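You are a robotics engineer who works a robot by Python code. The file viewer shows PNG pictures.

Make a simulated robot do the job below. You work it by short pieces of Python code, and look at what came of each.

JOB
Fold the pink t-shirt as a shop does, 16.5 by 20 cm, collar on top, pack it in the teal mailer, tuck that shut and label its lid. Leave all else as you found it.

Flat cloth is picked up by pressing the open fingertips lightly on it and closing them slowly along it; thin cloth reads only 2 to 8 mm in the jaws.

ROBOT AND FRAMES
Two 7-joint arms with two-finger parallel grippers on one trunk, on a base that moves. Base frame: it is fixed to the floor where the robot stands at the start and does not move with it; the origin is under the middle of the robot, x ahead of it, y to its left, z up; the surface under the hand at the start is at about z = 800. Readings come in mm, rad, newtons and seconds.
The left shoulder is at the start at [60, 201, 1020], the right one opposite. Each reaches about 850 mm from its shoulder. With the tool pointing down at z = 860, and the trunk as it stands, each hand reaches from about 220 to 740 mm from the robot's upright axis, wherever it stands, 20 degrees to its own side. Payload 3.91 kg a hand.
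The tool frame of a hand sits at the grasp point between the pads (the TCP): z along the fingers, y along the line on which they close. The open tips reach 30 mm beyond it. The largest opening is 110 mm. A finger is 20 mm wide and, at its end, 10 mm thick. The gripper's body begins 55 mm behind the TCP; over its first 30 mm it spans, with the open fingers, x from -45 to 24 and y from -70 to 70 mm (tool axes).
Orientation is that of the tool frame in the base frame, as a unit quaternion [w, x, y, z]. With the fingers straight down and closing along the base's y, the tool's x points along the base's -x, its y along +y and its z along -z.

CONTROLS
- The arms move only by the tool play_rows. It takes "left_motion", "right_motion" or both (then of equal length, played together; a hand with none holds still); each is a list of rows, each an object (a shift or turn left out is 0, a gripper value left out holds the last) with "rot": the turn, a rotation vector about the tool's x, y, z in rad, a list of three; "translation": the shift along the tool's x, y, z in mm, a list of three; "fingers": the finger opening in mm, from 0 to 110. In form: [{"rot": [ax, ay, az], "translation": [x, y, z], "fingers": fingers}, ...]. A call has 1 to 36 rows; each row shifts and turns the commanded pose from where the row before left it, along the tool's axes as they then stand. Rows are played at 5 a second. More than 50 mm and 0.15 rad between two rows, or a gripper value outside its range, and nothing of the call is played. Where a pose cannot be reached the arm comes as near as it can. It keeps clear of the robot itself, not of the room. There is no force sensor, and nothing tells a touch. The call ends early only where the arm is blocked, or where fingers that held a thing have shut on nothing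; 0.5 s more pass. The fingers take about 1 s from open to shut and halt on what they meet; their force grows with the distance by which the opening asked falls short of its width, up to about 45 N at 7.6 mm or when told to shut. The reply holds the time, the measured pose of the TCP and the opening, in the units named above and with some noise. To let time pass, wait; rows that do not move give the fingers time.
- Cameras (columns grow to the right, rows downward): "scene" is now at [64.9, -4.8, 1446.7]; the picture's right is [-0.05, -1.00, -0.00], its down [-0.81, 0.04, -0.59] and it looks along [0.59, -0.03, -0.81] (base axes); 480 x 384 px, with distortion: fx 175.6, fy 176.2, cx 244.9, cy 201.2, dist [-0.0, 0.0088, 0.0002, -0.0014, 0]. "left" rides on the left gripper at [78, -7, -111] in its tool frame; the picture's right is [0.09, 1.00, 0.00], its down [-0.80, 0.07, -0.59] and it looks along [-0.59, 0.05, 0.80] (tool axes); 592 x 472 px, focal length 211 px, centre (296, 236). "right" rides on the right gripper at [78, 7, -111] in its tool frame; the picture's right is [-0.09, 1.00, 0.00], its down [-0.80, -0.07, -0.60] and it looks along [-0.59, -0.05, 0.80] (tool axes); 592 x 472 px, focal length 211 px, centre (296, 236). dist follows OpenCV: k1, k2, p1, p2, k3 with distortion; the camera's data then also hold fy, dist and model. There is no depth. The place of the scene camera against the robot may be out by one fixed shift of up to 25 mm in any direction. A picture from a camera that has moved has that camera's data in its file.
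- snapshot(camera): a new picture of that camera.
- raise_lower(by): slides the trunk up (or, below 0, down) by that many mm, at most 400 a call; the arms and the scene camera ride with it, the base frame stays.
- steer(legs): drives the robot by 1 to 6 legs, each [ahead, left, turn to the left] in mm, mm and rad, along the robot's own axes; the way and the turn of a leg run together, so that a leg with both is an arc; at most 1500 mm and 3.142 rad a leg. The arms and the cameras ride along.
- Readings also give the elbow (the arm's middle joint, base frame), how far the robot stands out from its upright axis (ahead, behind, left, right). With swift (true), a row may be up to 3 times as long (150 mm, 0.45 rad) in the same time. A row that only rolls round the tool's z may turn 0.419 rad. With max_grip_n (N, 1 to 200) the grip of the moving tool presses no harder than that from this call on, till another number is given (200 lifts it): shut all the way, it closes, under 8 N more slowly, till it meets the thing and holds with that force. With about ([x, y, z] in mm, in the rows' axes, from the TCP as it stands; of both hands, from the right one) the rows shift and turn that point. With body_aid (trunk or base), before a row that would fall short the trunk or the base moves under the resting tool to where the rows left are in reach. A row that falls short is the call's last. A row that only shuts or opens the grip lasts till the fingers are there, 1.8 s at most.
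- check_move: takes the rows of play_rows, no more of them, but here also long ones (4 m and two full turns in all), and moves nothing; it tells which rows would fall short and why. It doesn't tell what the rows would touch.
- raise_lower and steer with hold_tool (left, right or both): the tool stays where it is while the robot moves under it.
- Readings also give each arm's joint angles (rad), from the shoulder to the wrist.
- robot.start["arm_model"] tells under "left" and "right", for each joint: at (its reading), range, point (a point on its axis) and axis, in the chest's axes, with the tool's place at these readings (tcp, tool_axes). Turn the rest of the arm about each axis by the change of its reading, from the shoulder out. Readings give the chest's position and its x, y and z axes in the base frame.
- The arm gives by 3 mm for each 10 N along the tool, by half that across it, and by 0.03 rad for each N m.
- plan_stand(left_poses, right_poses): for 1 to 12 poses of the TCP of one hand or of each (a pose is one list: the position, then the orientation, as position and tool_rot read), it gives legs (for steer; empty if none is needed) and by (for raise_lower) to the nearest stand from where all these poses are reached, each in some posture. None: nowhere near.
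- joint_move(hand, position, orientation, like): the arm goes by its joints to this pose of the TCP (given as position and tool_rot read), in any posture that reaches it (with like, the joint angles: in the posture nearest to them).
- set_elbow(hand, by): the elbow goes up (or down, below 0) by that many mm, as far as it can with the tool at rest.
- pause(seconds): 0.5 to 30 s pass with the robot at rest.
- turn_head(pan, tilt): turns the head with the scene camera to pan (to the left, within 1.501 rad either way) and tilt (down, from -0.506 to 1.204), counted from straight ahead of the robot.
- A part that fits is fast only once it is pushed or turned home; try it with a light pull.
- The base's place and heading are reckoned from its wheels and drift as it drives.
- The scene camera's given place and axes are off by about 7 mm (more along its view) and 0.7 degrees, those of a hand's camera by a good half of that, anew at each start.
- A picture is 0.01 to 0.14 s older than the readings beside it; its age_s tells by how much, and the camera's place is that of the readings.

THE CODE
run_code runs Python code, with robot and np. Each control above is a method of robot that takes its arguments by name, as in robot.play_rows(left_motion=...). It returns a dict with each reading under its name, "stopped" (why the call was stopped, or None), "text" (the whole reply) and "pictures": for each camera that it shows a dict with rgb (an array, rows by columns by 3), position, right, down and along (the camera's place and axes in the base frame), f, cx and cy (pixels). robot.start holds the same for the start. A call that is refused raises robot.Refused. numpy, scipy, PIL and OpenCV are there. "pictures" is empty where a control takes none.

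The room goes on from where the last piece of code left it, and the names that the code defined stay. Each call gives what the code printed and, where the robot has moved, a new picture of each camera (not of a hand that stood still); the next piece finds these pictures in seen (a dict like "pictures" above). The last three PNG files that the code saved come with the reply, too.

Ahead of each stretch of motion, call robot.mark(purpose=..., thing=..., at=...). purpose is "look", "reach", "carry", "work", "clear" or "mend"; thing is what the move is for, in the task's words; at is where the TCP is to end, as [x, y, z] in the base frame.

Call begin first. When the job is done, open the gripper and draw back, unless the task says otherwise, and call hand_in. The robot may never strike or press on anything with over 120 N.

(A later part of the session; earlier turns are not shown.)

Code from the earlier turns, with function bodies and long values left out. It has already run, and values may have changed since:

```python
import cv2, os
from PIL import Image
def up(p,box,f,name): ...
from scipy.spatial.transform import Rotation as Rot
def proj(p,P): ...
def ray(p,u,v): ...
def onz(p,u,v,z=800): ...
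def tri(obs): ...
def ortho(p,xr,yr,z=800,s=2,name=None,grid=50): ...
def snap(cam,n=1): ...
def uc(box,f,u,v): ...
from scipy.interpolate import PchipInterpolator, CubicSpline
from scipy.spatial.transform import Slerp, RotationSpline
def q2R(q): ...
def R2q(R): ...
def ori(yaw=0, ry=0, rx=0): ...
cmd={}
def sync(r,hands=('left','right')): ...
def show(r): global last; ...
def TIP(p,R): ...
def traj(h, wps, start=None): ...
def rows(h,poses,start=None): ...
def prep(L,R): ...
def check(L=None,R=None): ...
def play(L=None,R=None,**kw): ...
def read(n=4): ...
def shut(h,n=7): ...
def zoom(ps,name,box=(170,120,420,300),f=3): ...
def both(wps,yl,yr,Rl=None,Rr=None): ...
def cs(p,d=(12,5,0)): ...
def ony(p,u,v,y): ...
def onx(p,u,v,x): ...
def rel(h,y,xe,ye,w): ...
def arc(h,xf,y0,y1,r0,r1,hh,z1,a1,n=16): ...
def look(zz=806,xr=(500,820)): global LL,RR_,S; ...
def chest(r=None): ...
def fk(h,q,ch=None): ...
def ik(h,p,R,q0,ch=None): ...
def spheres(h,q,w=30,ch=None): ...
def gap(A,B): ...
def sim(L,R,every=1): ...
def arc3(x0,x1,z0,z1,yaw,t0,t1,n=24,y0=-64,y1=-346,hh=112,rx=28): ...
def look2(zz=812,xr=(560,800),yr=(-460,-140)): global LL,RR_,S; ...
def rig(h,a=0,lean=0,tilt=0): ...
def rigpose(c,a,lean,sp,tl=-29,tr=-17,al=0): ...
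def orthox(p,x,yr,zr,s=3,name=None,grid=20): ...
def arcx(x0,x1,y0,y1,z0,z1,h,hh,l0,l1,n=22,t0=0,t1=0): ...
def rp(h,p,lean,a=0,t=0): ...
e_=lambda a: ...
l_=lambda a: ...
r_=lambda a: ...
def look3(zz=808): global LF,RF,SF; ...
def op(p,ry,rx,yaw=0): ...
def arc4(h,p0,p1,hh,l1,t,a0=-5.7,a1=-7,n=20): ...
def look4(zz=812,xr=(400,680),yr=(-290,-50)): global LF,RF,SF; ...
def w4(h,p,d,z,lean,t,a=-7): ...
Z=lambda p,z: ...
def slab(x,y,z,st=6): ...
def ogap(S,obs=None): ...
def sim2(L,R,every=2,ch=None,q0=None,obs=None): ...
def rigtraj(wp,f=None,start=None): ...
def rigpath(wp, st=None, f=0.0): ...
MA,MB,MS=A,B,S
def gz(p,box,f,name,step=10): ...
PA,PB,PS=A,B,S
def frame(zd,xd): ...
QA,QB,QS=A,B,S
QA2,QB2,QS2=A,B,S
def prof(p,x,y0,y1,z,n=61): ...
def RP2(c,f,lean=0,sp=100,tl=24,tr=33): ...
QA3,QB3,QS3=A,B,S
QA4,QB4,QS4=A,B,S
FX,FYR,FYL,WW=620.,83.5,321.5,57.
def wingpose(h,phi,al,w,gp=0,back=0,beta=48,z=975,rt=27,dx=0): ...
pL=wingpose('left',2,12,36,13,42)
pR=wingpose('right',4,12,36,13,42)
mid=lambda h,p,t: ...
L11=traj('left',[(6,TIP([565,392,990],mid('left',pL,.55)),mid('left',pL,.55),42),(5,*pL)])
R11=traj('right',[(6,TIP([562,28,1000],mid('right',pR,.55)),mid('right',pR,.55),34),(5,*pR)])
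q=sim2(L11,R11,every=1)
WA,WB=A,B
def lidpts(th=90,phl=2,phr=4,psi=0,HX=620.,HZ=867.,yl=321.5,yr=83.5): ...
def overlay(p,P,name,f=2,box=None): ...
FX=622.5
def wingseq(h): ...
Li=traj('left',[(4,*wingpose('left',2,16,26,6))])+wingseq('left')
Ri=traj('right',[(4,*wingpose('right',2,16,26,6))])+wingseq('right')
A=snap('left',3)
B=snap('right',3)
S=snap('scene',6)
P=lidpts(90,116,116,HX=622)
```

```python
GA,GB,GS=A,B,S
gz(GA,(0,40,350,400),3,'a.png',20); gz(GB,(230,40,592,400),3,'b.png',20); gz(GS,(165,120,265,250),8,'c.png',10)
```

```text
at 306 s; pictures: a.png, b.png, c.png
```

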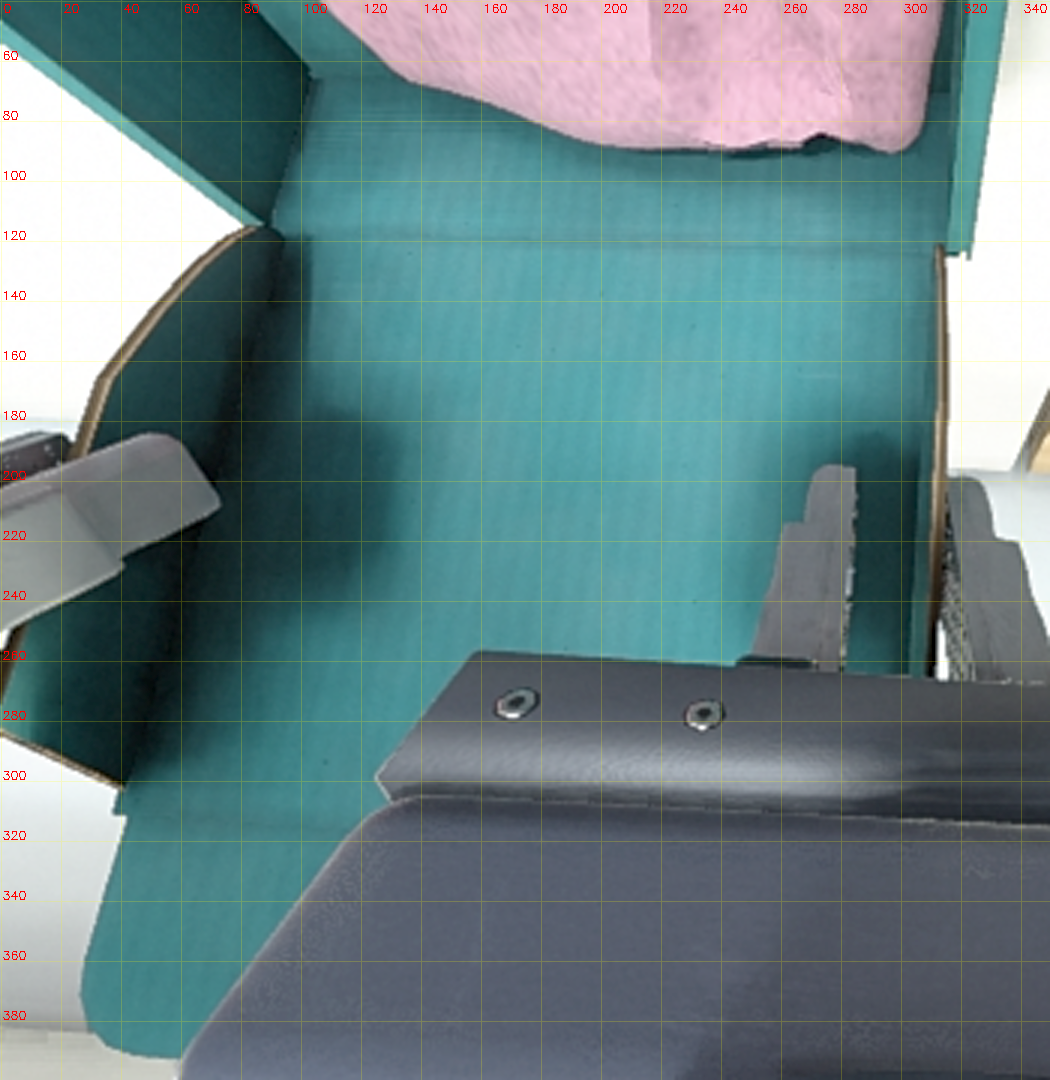

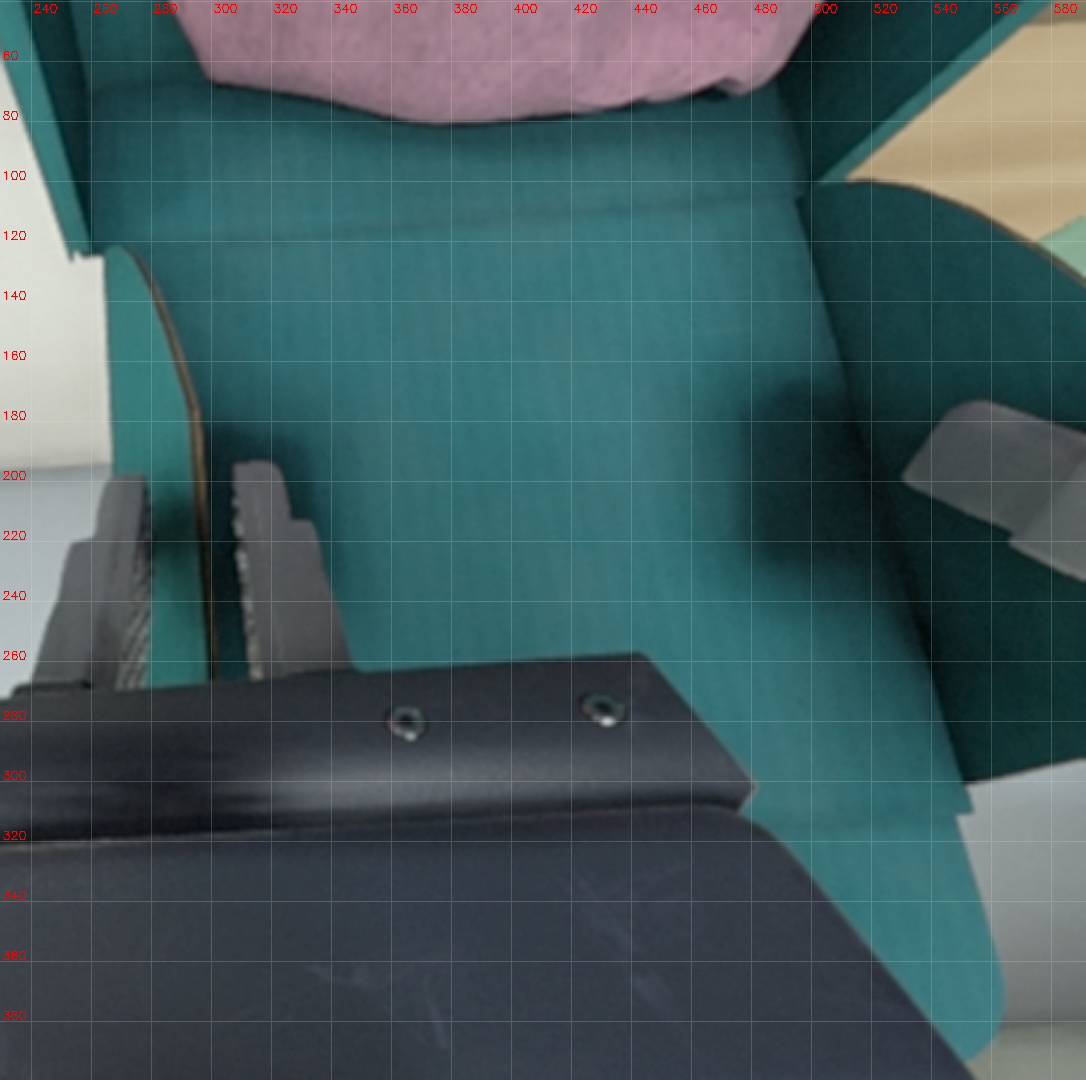

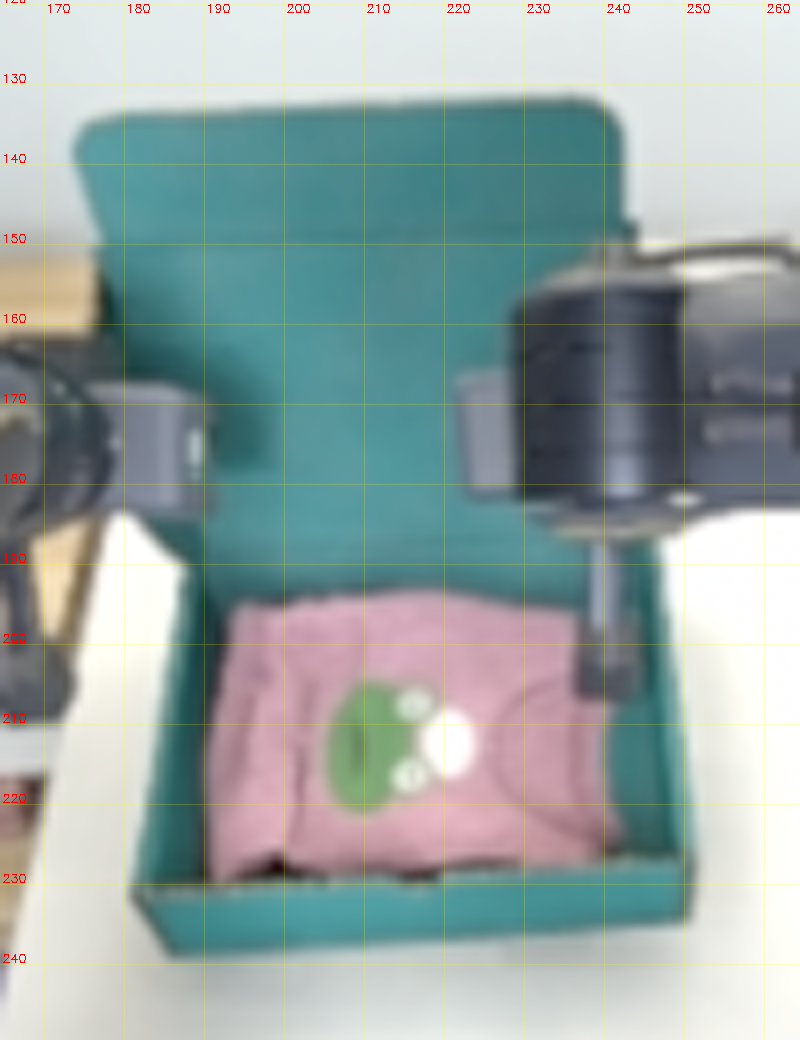

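```python
from scipy.optimize import least_squares
BOX=dict(x=622.,y=202.,yaw=0.,th=90.,phl=0.,phr=0.,psi=0.)
def B2W(p,b): return Rot.from_euler('z',b['yaw'],degrees=True).apply(p)+[b['x'],b['y'],867.]
def boxpts(b):
    t=np.radians(b['th']); s=np.array([-np.cos(t),0,np.sin(t)]); n=np.array([-np.sin(t),0,-np.cos(t)]); Y=np.array([0,1.,0]); P={}
    for k,sg,ph in(('L',1,b['phl']),('R',-1,b['phr'])):
        P['bt'+k]=[0,sg*130,0];P['ft'+k]=[-206,sg*130,0];P['fb'+k]=[-206,sg*130,-67];P['bb'+k]=[0,sg*130,-67]
        P['h'+k]=Y*sg*119; P['lid'+k]=Y*sg*119+s*198; P['wr'+k]=Y*sg*119+s*190
        u=Y*sg*np.cos(np.radians(ph))+n*np.sin(np.radians(ph))
        for nm,a,c in[('w1',10,20),('w2',35,40),('wlo',85,57),('whi',178,57)]: P[nm+k]=Y*sg*119+s*a+u*c
        f=s*np.cos(np.radians(b['psi']))+n*np.sin(np.radians(b['psi']))
        P['f0'+k]=s*198+Y*sg*114; P['f1'+k]=s*198+Y*sg*108+f*45; P['f2'+k]=s*198+Y*sg*93+f*60
    return {k:B2W(np.array(v,float),b) for k,v in P.items()}
def boxlines(b):
    P=boxpts(b); g=lambda t:[P[k] for k in t.split()]
    return {'rim':g('btL ftL ftR btR btL'),'bot':g('btL bbL fbL fbR bbR btR'),'e1':g('ftL fbL'),'e2':g('ftR fbR'),'lid':g('hR lidR lidL hL'),'lw':g('hL w1L w2L wloL whiL wrL'),'rw':g('hR w1R w2R wloR whiR wrR'),'flap':g('f0R f1R f2R f2L f1L f0L')}
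def fitbox(obs,free,b=None):
    b=dict(b or BOX)
    def res(x):
        b.update(zip(free,x)); P=boxpts(b); return np.concatenate([(proj(p,P[k])-[u,v])*w for p,k,u,v,w in obs])
    s=least_squares(res,[b[k] for k in free]); e=res(s.x).reshape(-1,2)
    print({k:round(float(v),1) for k,v in b.items()}); print([(o[1],list(x.round(1))) for o,x in zip(obs,e)] if 0 else ' '.join(f'{o[1]}({x[0]:.1f},{x[1]:.1f})' for o,x in zip(obs,e)))
    return b
Sx=cs(GS,(12,3.5,0))
obs=[(GA,'btL',323,125,1),(GB,'btR',253,126,1),(GA,'hR',93,118,1),(GB,'hL',495.5,105.5,1),(GA,'lidR',38,311,1),(GB,'lidL',553.5,310,1),
(GA,'wloR',32.5,166,1),(GB,'wloR',295,178,1),(GA,'wloL',314,178,.5),(GA,'whiR',-2,283,.5),
(Sx,'ftL',181,231,2),(Sx,'ftR',251,227,2),(Sx,'fbL',185.7,239,2),(Sx,'fbR',250.7,234.5,2)]
b1=fitbox(obs,['x','y','yaw','th','phl','phr'],dict(BOX,phl=95,phr=105))
Sx=cs(QS4,(12,3.5,0)); b0=fitbox([(Sx,'ftL',177,233.2,2),(Sx,'ftR',247.3,229.3,2),(Sx,'fbL',182,241,2),(Sx,'fbR',247,237.5,2)],['x','y','yaw'])
```

```text
{'x': 629.8, 'y': 196.2, 'yaw': 2.1, 'th': 90.2, 'phl': 88.7, 'phr': 118.3, 'psi': 0.0}
btL(1.7,-4.1) btR(3.4,1.8) hR(0.4,-3.0) hL(-1.2,3.2) lidR(0.1,-4.7) lidL(-3.0,-1.9) wloR(2.8,-3.9) wloR(-0.9,-1.4) wloL(0.3,-5.2) whiR(-2.3,2.1) ftL(-1.4,2.1) ftR(2.0,-0.5) fbL(-0.6,1.4) fbR(1.5,0.3)
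{'x': 623.2, 'y': 206.2, 'yaw': 0.6, 'th': 90.0, 'phl': 0.0, 'phr': 0.0, 'psi': 0.0}
ftL(-2.1,-0.1) ftR(1.7,0.3) fbL(-1.2,-0.5) fbR(1.7,-0.6)
at 306 s; pictures: none, as the robot has not moved
```

```python
Lo=[[cmd['left'][0],cmd['left'][1],f] for f in (35,50,62,62)]; Ro=[[cmd['right'][0],cmd['right'][1],f] for f in (35,50,62,62)]
r=play(Lo,Ro)
A=snap('left',3); B=snap('right',3); S=snap('scene',6)
gz(A,(0,40,400,400),3,'a.png',20); gz(B,(200,40,592,400),3,'b.png',20); gz(S,(165,120,265,250),8,'c.png',10)
```

```text
t 307.8 stopped None base [47.7, 98.3, 0.002] chest z 1019.3
  left [568.7 302.9 997.3] err [-0.7  0.9  0. ] [-0.  0.  0.] w 61.7 elb [188.0, 346.0, 1345.0] q [-0.717, 0.319, -0.714, 2.012, -0.447, 0.178, 0.312]
  right [569.  103.9 997.2] err [-0.4  0.9 -0.1] [0. 0. 0.] w 61.9 elb [334.0, -182.0, 1259.1] q [-0.028, 0.726, 0.813, 1.824, -1.609, 1.045, 1.524]
   ["left joints allow a turn about the tool's z of: [4.014, -4.189]", "right joints allow a turn about the tool's z of: [1.396, -4.538]"]
at 308 s; pictures: scene, right, left, a.png, b.png, c.png
```

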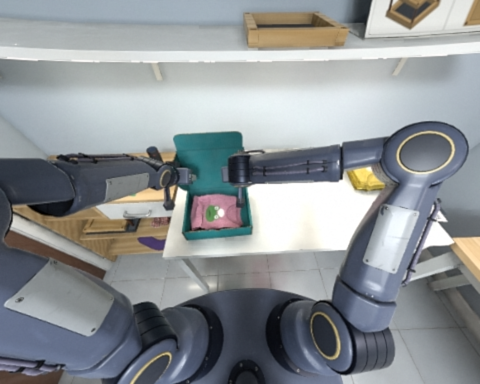

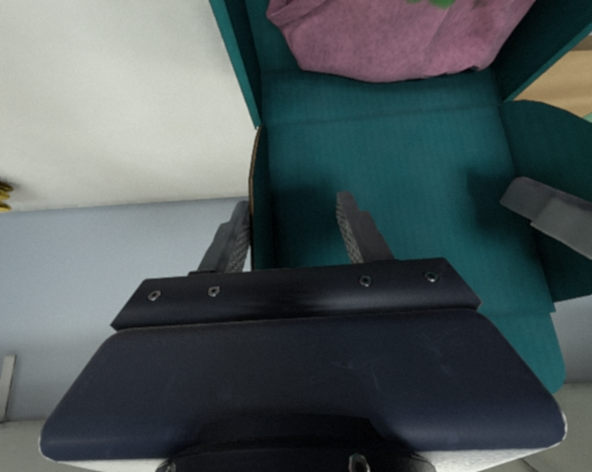

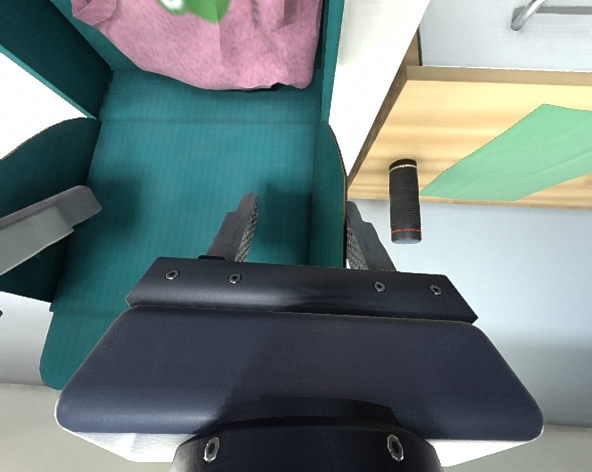

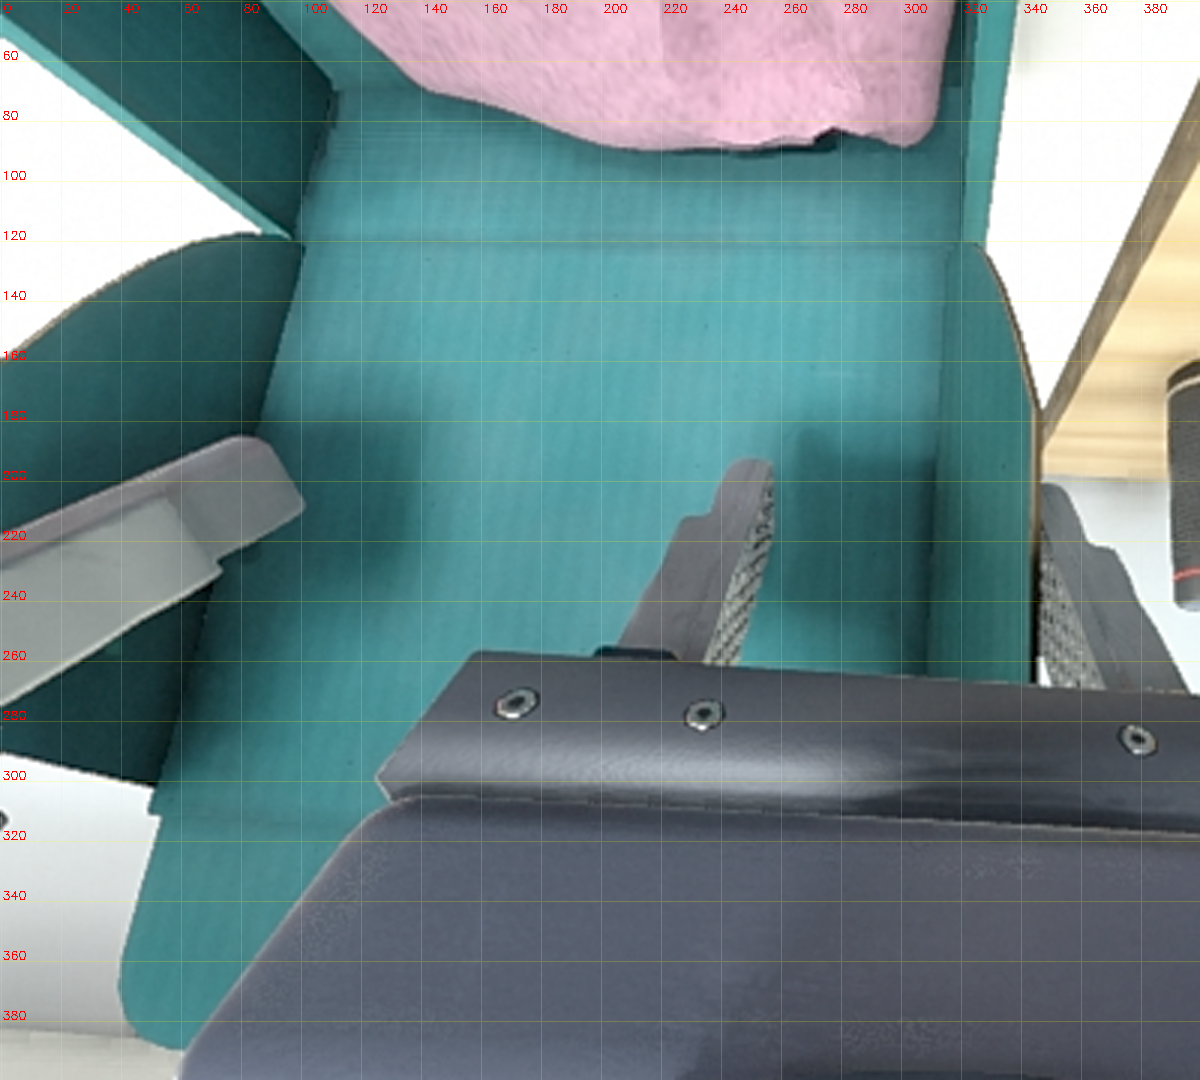

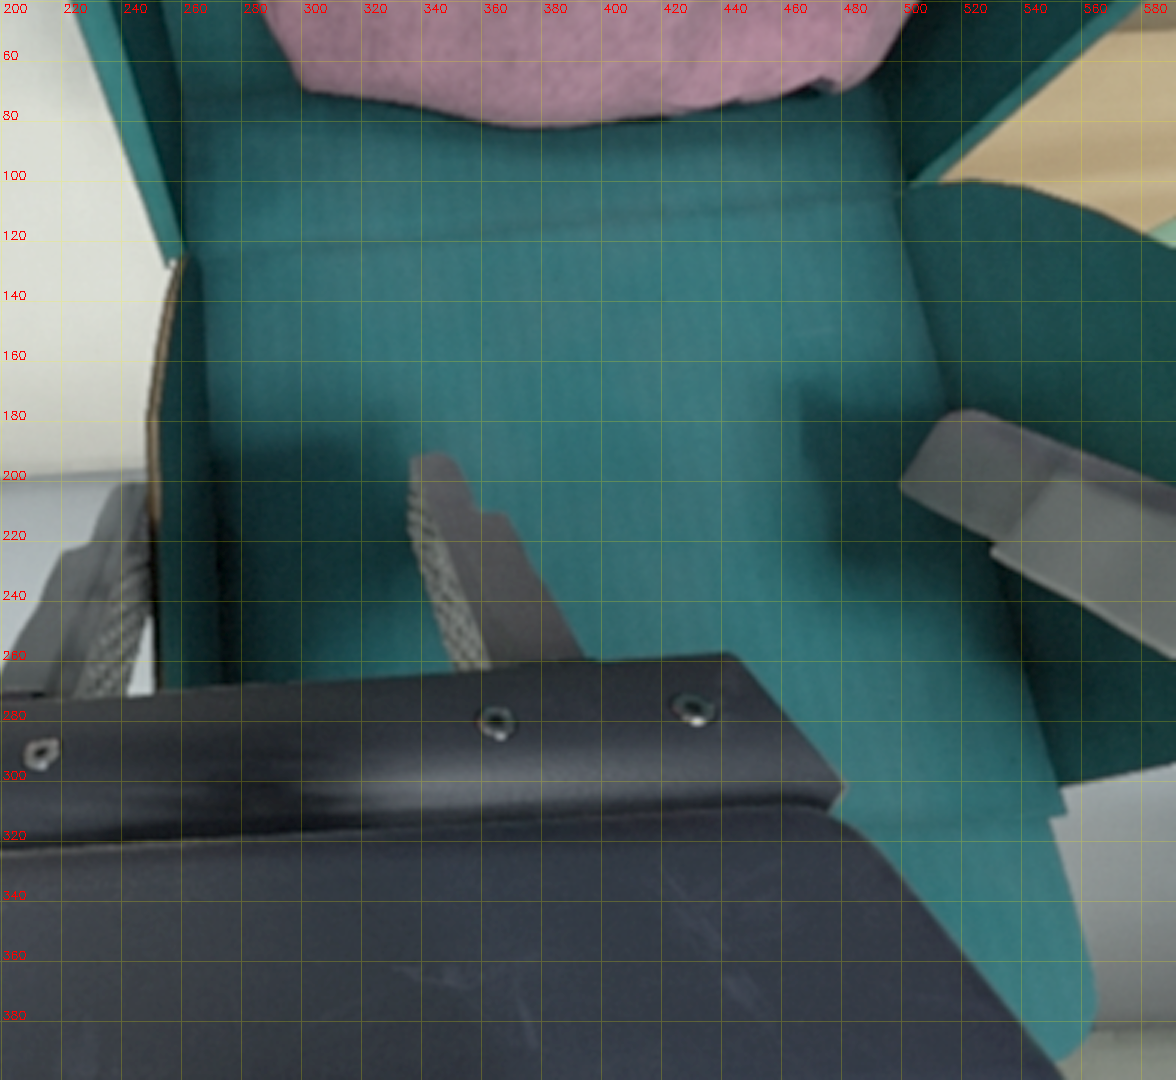

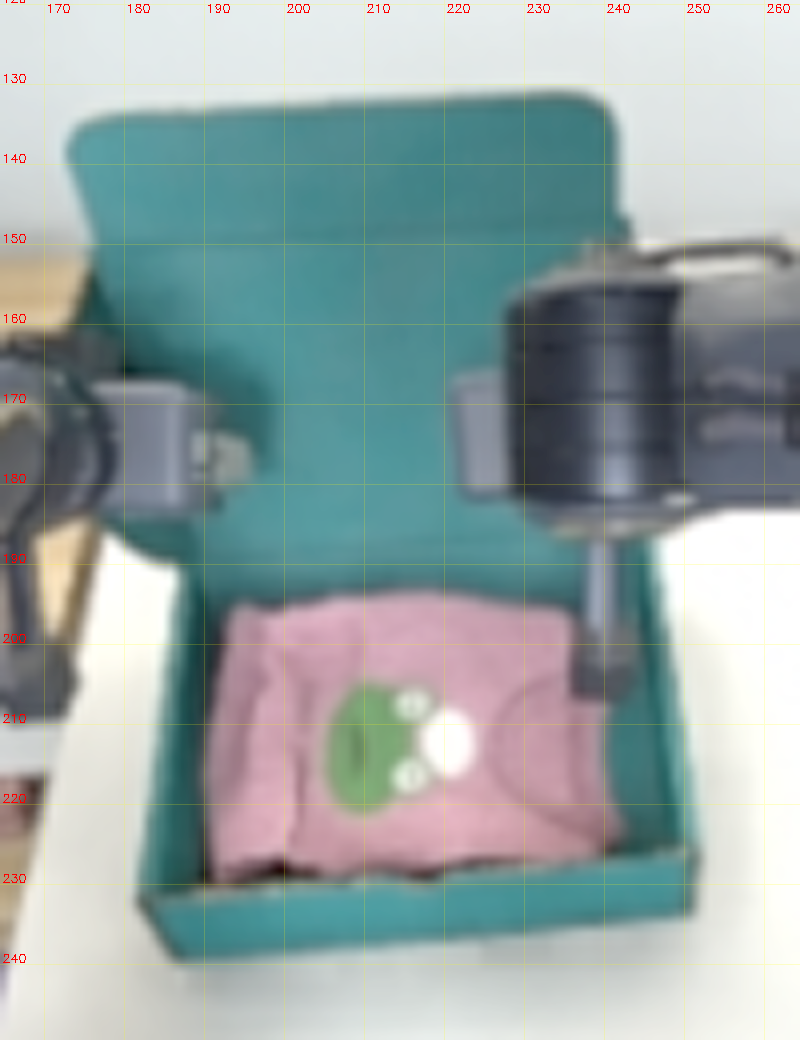

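```python
Lo=[[cmd['left'][0],cmd['left'][1],f] for f in (80,100,100)]; Ro=[[cmd['right'][0],cmd['right'][1],f] for f in (85,108,108)]
r=play(Lo,Ro)
A=snap('left',3); B=snap('right',3); S=snap('scene',6); GA2,GB2,GS2=A,B,S
gz(A,(0,40,440,400),3,'a.png',20); gz(B,(160,40,592,400),3,'b.png',20); gz(S,(160,120,270,250),8,'c.png',10)
```

```text
t 309.6 stopped None base [47.7, 98.3, 0.002] chest z 1019.3
  left [568.8 302.6 997.5] err [-0.6  0.6  0.2] [ 0. -0.  0.] w 99.8 elb [188.0, 345.0, 1345.0] q [-0.723, 0.321, -0.721, 2.018, -0.45, 0.168, 0.316]
  right [568.8 103.5 997.6] err [-0.6  0.5  0.3] [ 0. -0.  0.] w 108.0 elb [334.0, -182.0, 1260.0] q [-0.03, 0.724, 0.81, 1.829, -1.618, 1.045, 1.532]
   ["left joints allow a turn about the tool's z of: [4.014, -4.189]", "right joints allow a turn about the tool's z of: [1.396, -4.538]"]
at 310 s; pictures: scene, right, left, a.png, b.png, c.png
```

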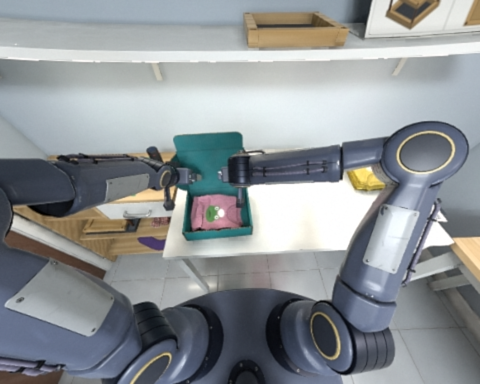

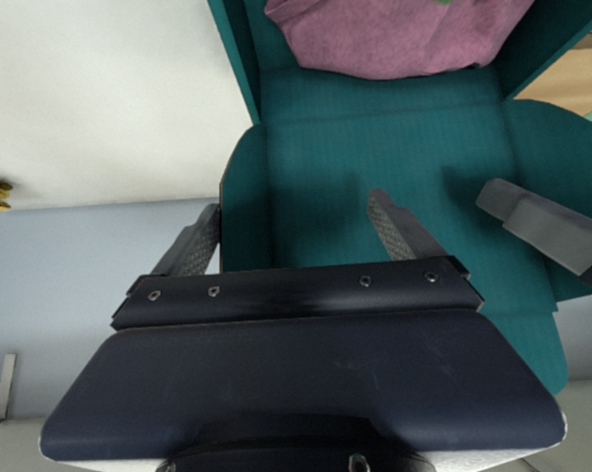

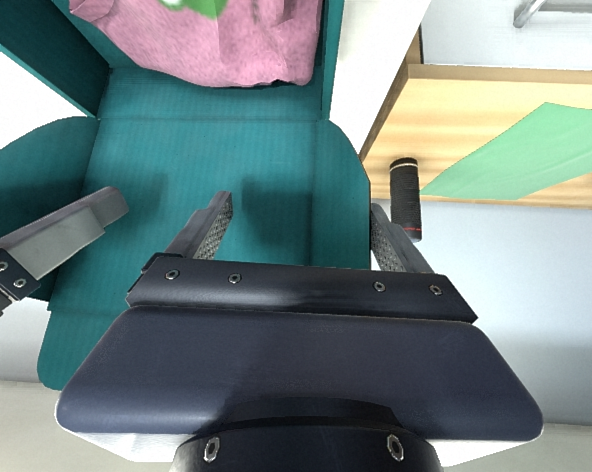

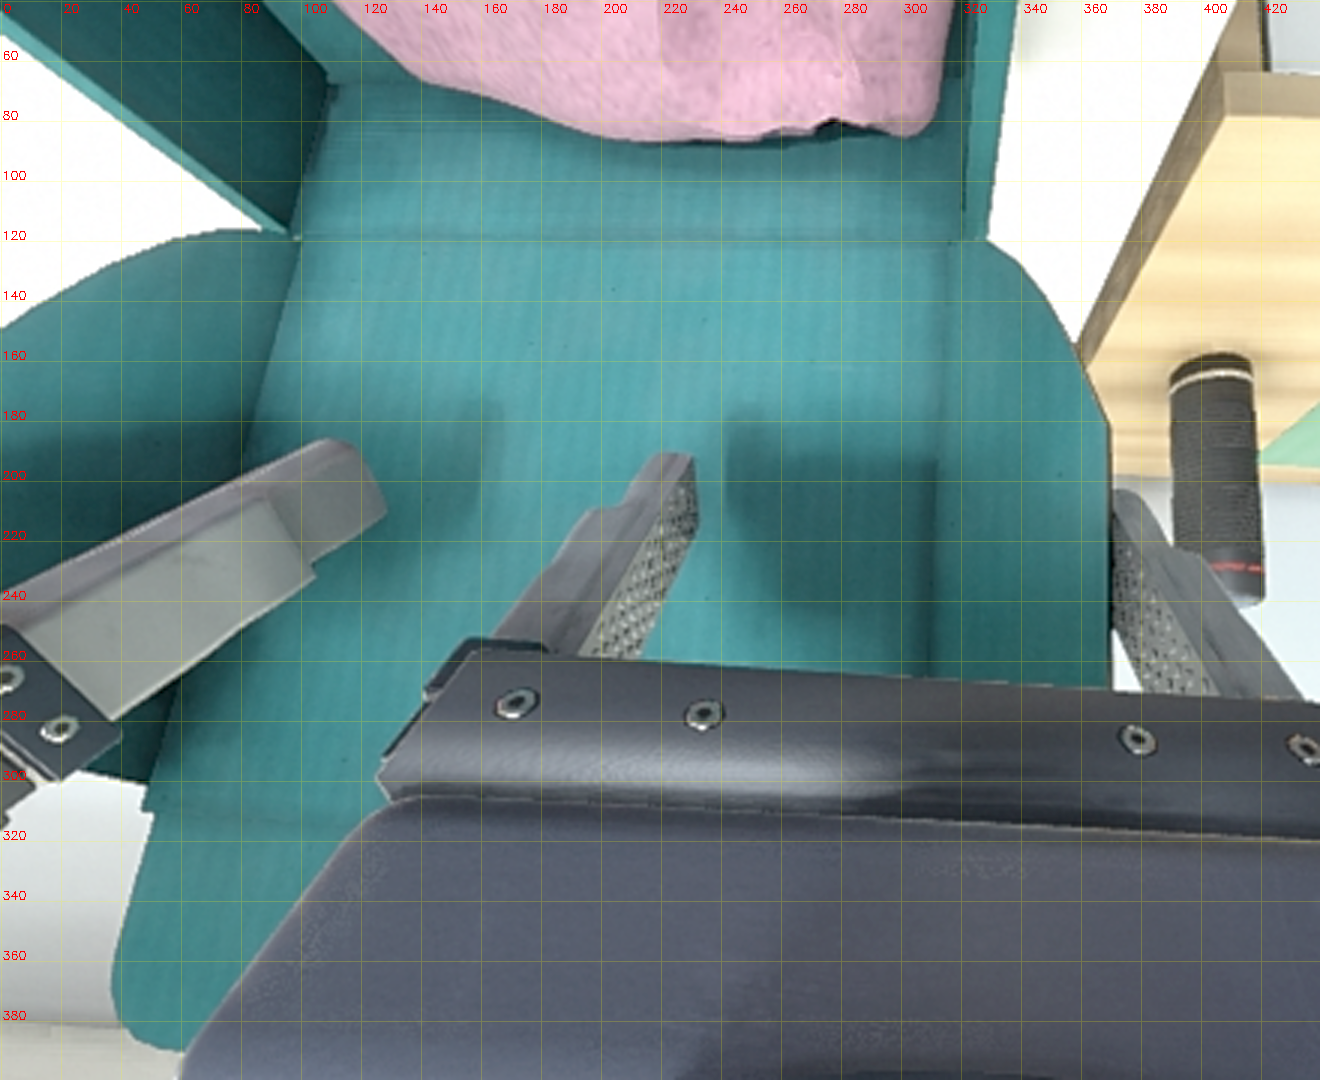

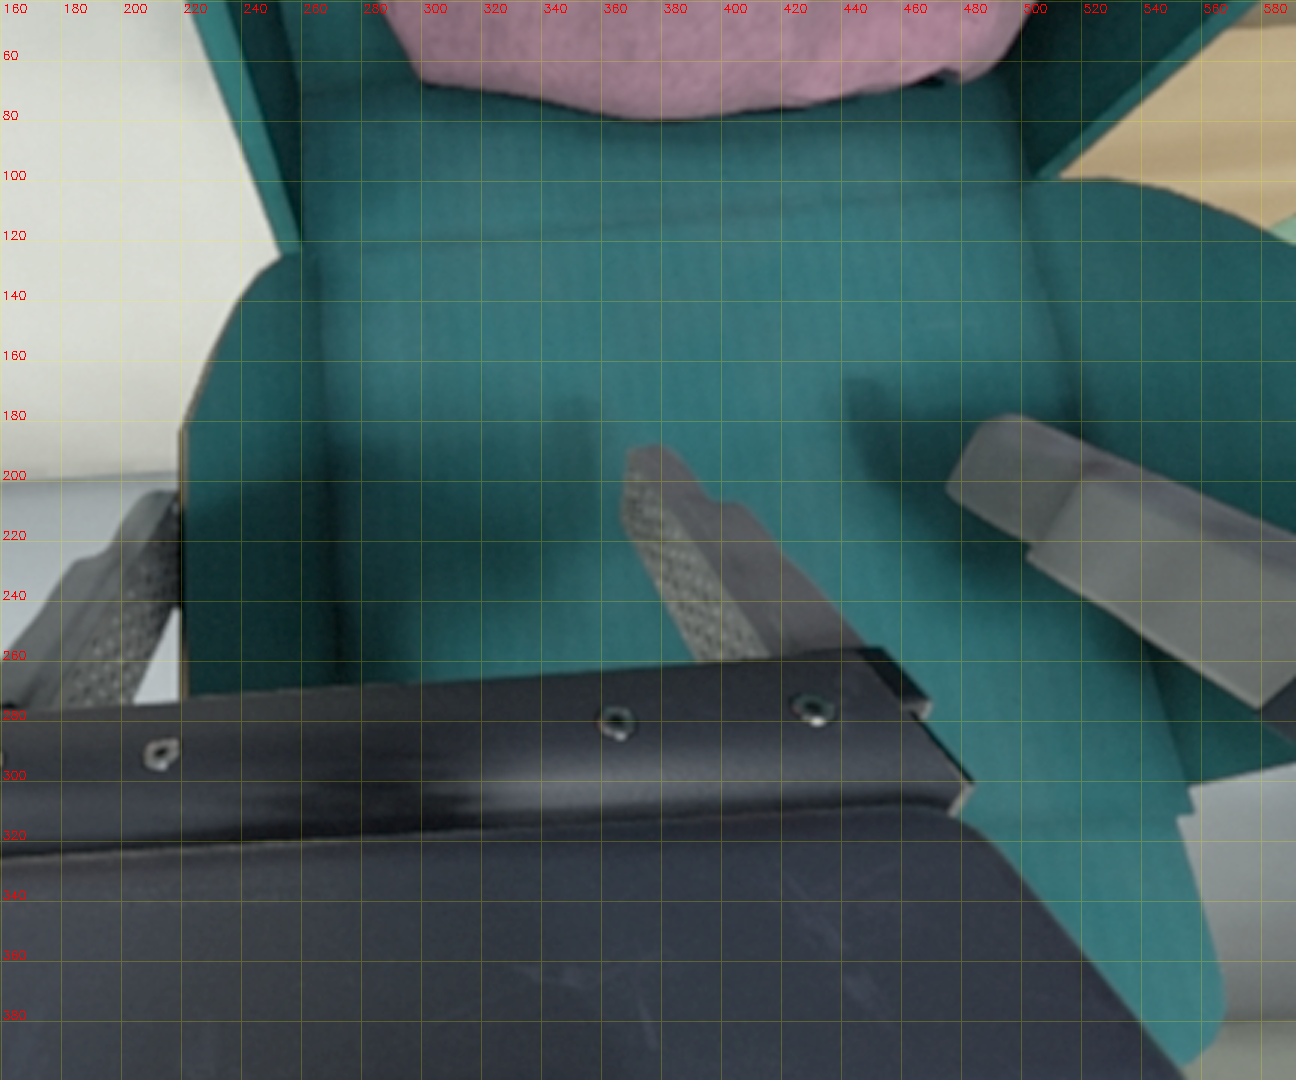

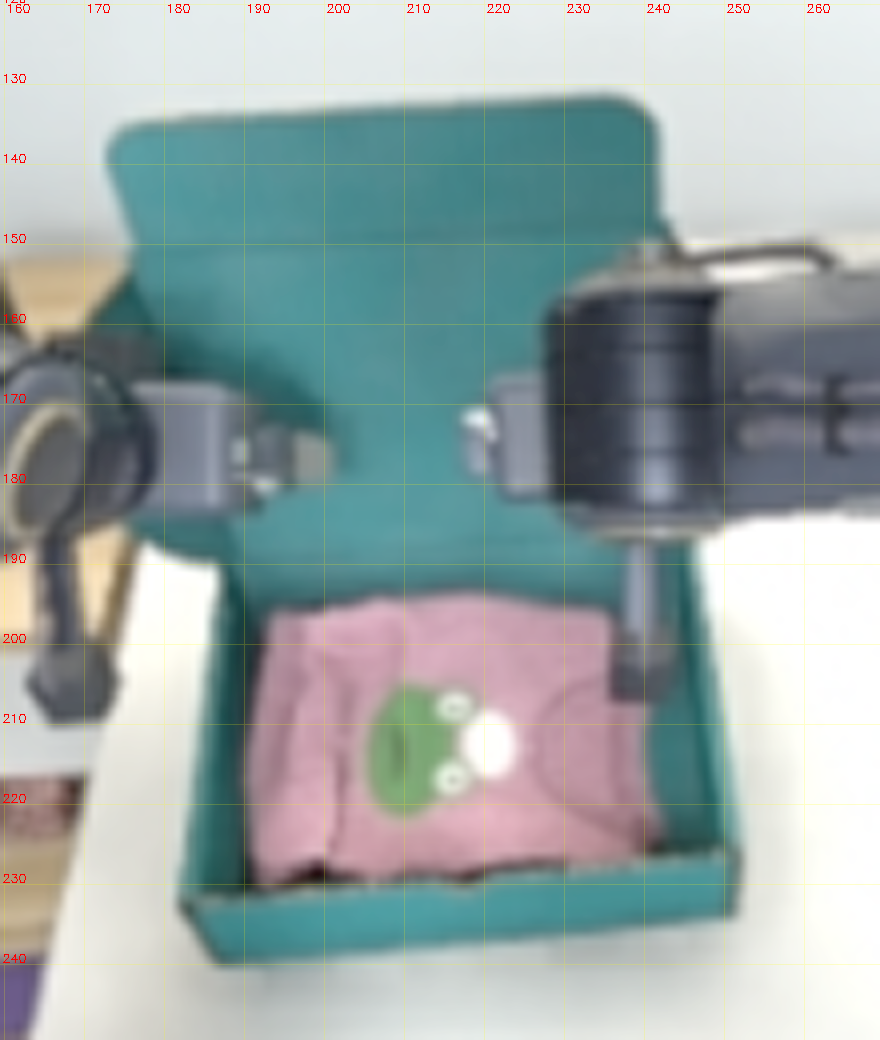

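```python
Sx=cs(GS2,(12,0,0))
obs=[(GA2,'btL',329,119.5,1),(GB2,'btR',253,125,1),(GA2,'hR',100,119,1),(GB2,'hL',502,102,1),(GA2,'hL',316,120,1),(GB2,'hR',266,124,1),(GA2,'lidR',47,310,1),(GB2,'lidL',557.5,311,1),
(GB2,'wloR',220,184,1),(GA2,'wloL',369,181,1),
(Sx,'ftL',182,232.3,2),(Sx,'ftR',252,226,2),(Sx,'fbL',187,240,2),(Sx,'fbR',251.3,233.7,2)]
b2=fitbox(obs,['x','y','yaw','th','phl','phr'],dict(b1,phl=50,phr=55))
b2h=fitbox(obs[:10],['x','y','yaw','th','phl','phr'],dict(b1,phl=50,phr=55))
P=boxpts(b2h)
for h,k in(('left','L'),('right','R')):
    p,R_,w=cmd[h]; sg=1 if h=='right' else -1
    # outer finger's pad corners in the world
    yy=R_.apply([0,1,0]); so=-sg*np.sign(yy[1])
    for xx in(-10,10): print(h,xx,(p+R_.apply([xx,so*w/2,30])).round(1))
    print(h,'so',so,'wing edge',P['wlo'+k],P['whi'+k],'fold',P['wr'+k])
print(tri([(GA2,100,119),(GB2,266,124)]),tri([(GA2,316,120),(GB2,502,102)]))
overlay(GA2,boxlines(b2h),'a.png',2); overlay(GB2,boxlines(b2h),'b.png',2); overlay(Sx,boxlines(b2h),'c.png',6,(150,120,280,255))
```

```text
{'x': 628.2, 'y': 197.3, 'yaw': 3.9, 'th': 90.0, 'phl': 42.6, 'phr': 59.0, 'psi': 0.0}
btL(-0.4,-3.7) btR(3.4,3.8) hR(-0.8,-2.4) hL(-4.7,3.3) hL(1.5,-4.1) hR(0.4,3.8) lidR(-1.1,-4.6) lidL(-2.7,-2.4) wloR(-0.2,-0.5) wloL(3.3,-4.4) ftL(-2.8,2.1) ftR(0.7,0.1) fbL(-2.6,1.9) fbR(1.0,0.6)
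{'x': 627.6, 'y': 198.1, 'yaw': 3.5, 'th': 90.2, 'phl': 44.5, 'phr': 58.0, 'psi': 0.0}
btL(0.4,-3.5) btR(3.8,2.8) hR(-1.3,-3.3) hL(-4.0,3.4) hL(2.3,-4.0) hR(0.9,2.9) lidR(-1.1,-4.5) lidL(-2.9,-2.6) wloR(-0.3,-0.7) wloL(3.2,-4.6)
left -10 [600.3 349.9 981.7]
left 10 [585.5 351.  968.3]
left so 1.0 wing edge [578.2 355.  952.1] [ 578.5  355.  1045.1] fold [ 620.9  316.9 1057. ]
right -10 [600.6  51.1 981.7]
right 10 [585.7  50.1 968.3]
right so -1.0 wing edge [588.8  46.2 952.2] [ 589.1   46.2 1045.2] fold [ 635.5   79.3 1057. ]
(array([635.7,  78.6, 866.6]), [array([-1.1, -3.1]), array([0.4, 3.1])]) (array([616.1, 314.6, 871.2]), [array([ 0.2, -3.6]), array([-1.3,  3.8])])
at 310 s; pictures: a.png, b.png, c.png
```

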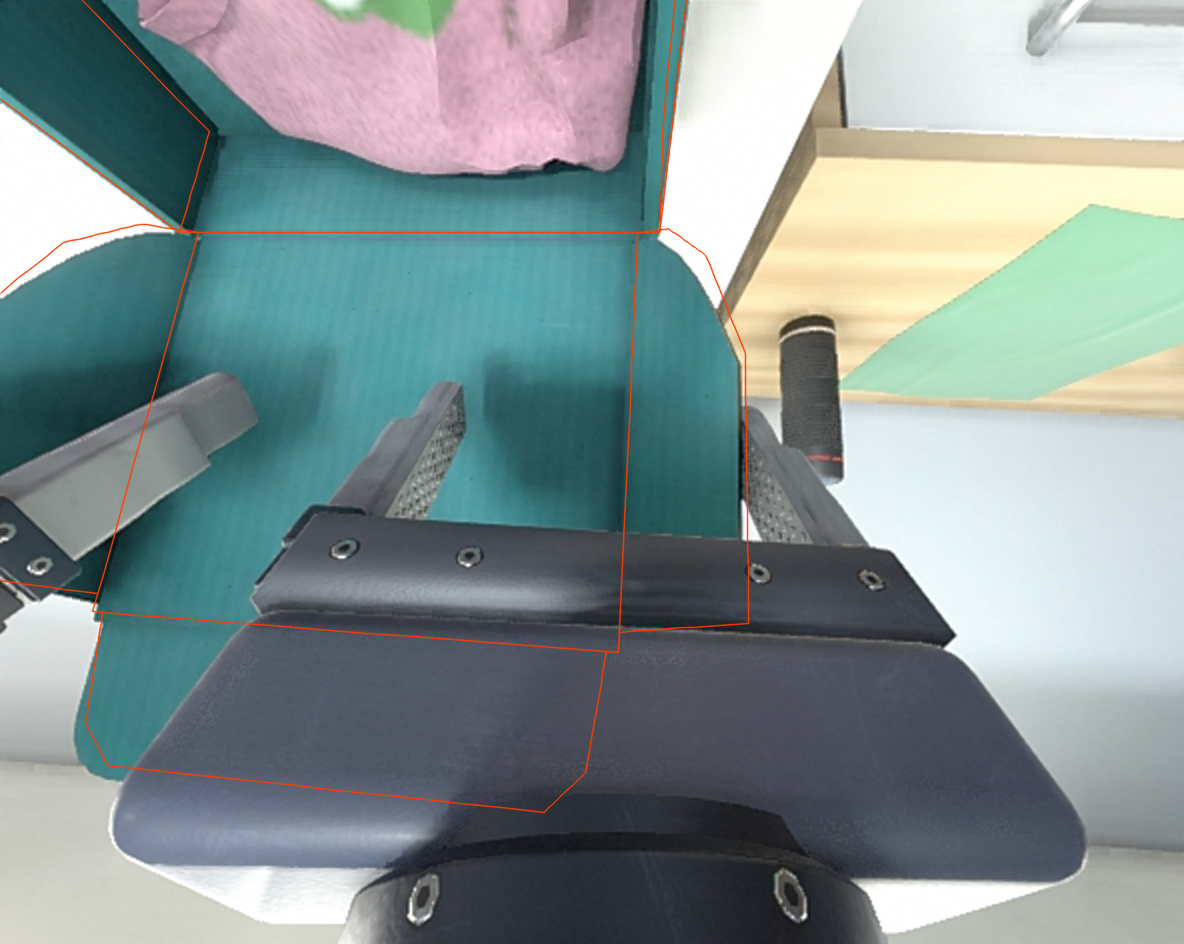

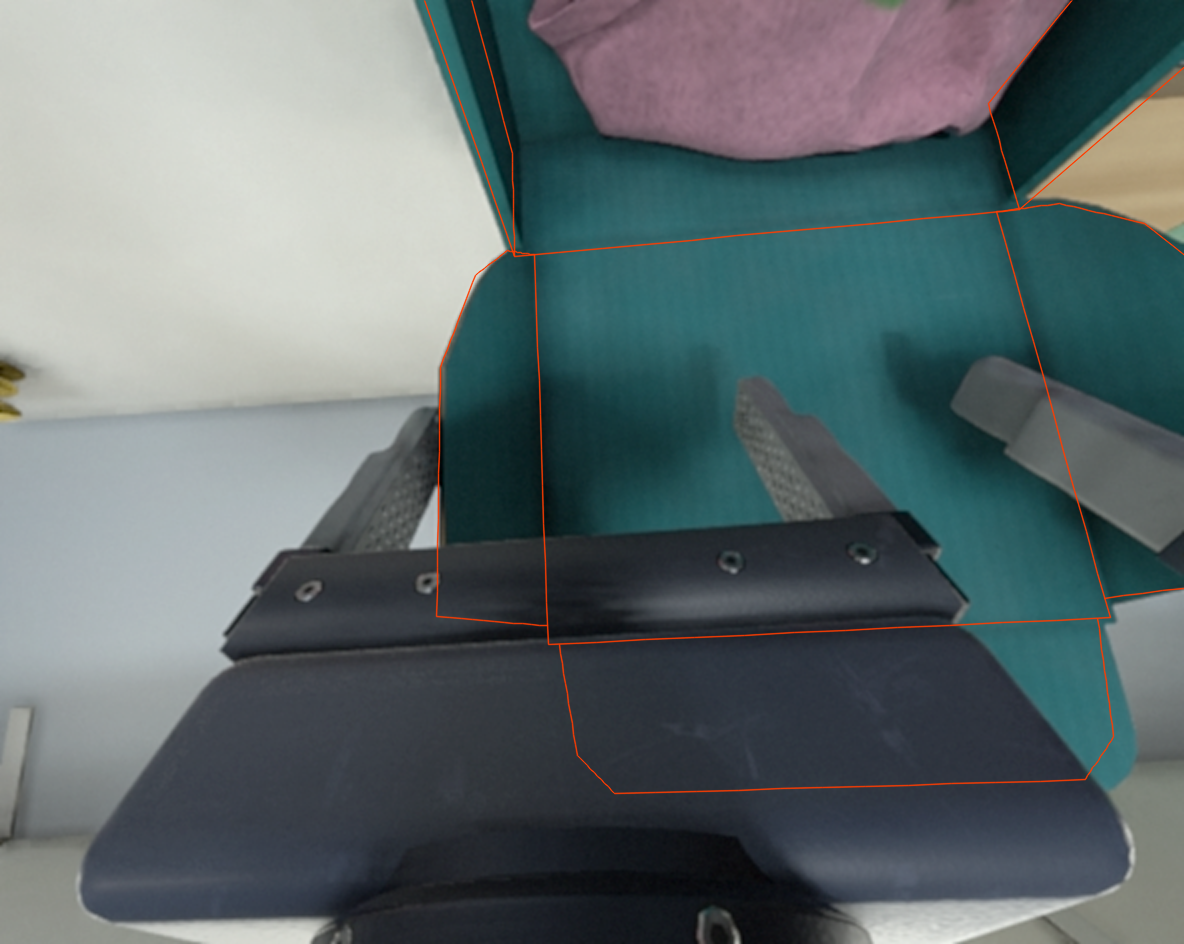

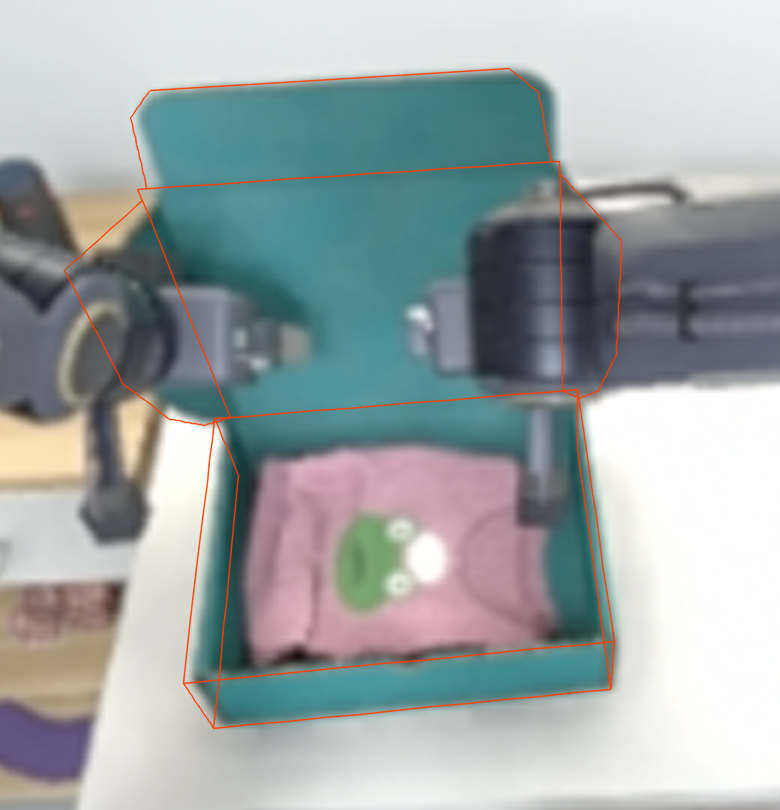

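```python
CAL={'left':np.zeros(6),'right':np.zeros(6)}
def cc(p,h,c=None):
    c=CAL[h] if c is None else c; M=np.array([p['right'],p['down'],p['along']]).T; M2=M@Rot.from_rotvec(np.radians(c[:3])).as_matrix()
    q=dict(p); q['right'],q['down'],q['along']=M2.T; q['position']=p['position']+M@c[3:]; return q
O=[(0,'left',MA,[('btR',248,172),('btL',49.5,156),('bbR',255,178),('ftL',60,304),('lidR',141,96)]),
(0,'right',MB,[('btR',338.5,152),('btL',515,133.5),('bbR',333.8,116),('lidL',555.5,271.5),('hL',508,135),('hR',346,153)]),
(0,'left',PA,[('btL',202.5,132),('ftR',559,455)]),(0,'right',PB,[('fbL',402,83),('ftL',438,229)]),
(0,'left',QA,[('bbL',284,143),('btL',298.5,154),('ftL',172.5,223.5),('fbL',176.5,202)]),
(0,'left',QA2,[('bbL',369,150),('btL',384,176)]),(0,'left',QA3,[('bbL',286,125),('btL',300.5,148),('ftL',152.5,192),('fbL',155.5,162.5)]),
(0,'left',WA,[('bbL',300.5,75.5),('btL',298.2,125),('fbL',105,16),('ftL',89,70)]),(0,'right',WB,[('bbR',290.6,80),('btR',293,126.5),('fbR',483,17),('ftR',501,70)]),
(0,'right',QB,[('btR',226,178),('hL',388,186.5),('hR',233,178),('btL',395,188)]),
(1,'left',GA,[('btL',323,125),('hR',93,118),('lidR',38,311)]),(1,'right',GB,[('btR',253,126),('hL',495.5,105.5),('lidL',553.5,310)]),
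(2,'left',GA2,[('btL',329,119.5),('hR',100,119),('hL',316,120),('lidR',47,310)]),(2,'right',GB2,[('btR',253,125),('hL',502,102),('hR',266,124),('lidL',557.5,311)])]
def pt(k,b,d):
    H,Wo,Wf,D,Ls=d; sg=1 if k[-1]=='L' else -1; t=np.radians(b[3]); k=k[:-1]
    v={'bt':[1.5,sg*Wo,H],'ft':[-D,sg*Wo,H],'bb':[1.5,sg*Wo,0],'fb':[-D,sg*Wo,0],'h':[0,sg*Wf,H],'lid':[-np.cos(t)*Ls,sg*Wf,H+np.sin(t)*Ls]}[k]
    return Rot.from_euler('z',b[2],degrees=True).apply(v)+[b[0],b[1],800]
def res(x):
    cl={'left':x[:6],'right':x[6:12]}; d=x[12:17]; B_=x[17:].reshape(3,4); e=[]
    for i,h,p,pts in O:
        q=cc(p,h,cl[h])
        for k,u,v in pts: e+=list(proj(q,pt(k,B_[i],d))-[u,v])
    return np.r_[e,x[:3]/.7,x[3:6]/3,x[6:9]/.7,x[9:12]/3]
x0=np.r_[np.zeros(12),67,130,119,206,198,621,202,0,90,629,196,2,90,627,198,3.5,90]
s=least_squares(res,x0,loss='soft_l1'); np.set_printoptions(precision=2)
print('rms before',res(x0)[:-12].std(),'after',res(s.x)[:-12].std()); print(s.x[:6],s.x[6:12],'dims',s.x[12:17]); print(s.x[17:].reshape(3,4))
CAL={'left':s.x[:6],'right':s.x[6:12]}; np.set_printoptions(precision=1)
```

```text
rms before 2.684467331182898 after 1.1140593538250425
[-0.02 -0.09  0.11 -2.01  0.1  -2.57] [-0.18 -0.08  0.5   0.58  1.    1.93] dims [ 70.15 128.88 117.94 203.3  199.01]
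[[619.11 205.13   0.37  90.42]
 [627.11 194.16   1.63  90.29]
 [624.85 197.05   2.95  90.46]]
at 310 s; pictures: none, as the robot has not moved
```

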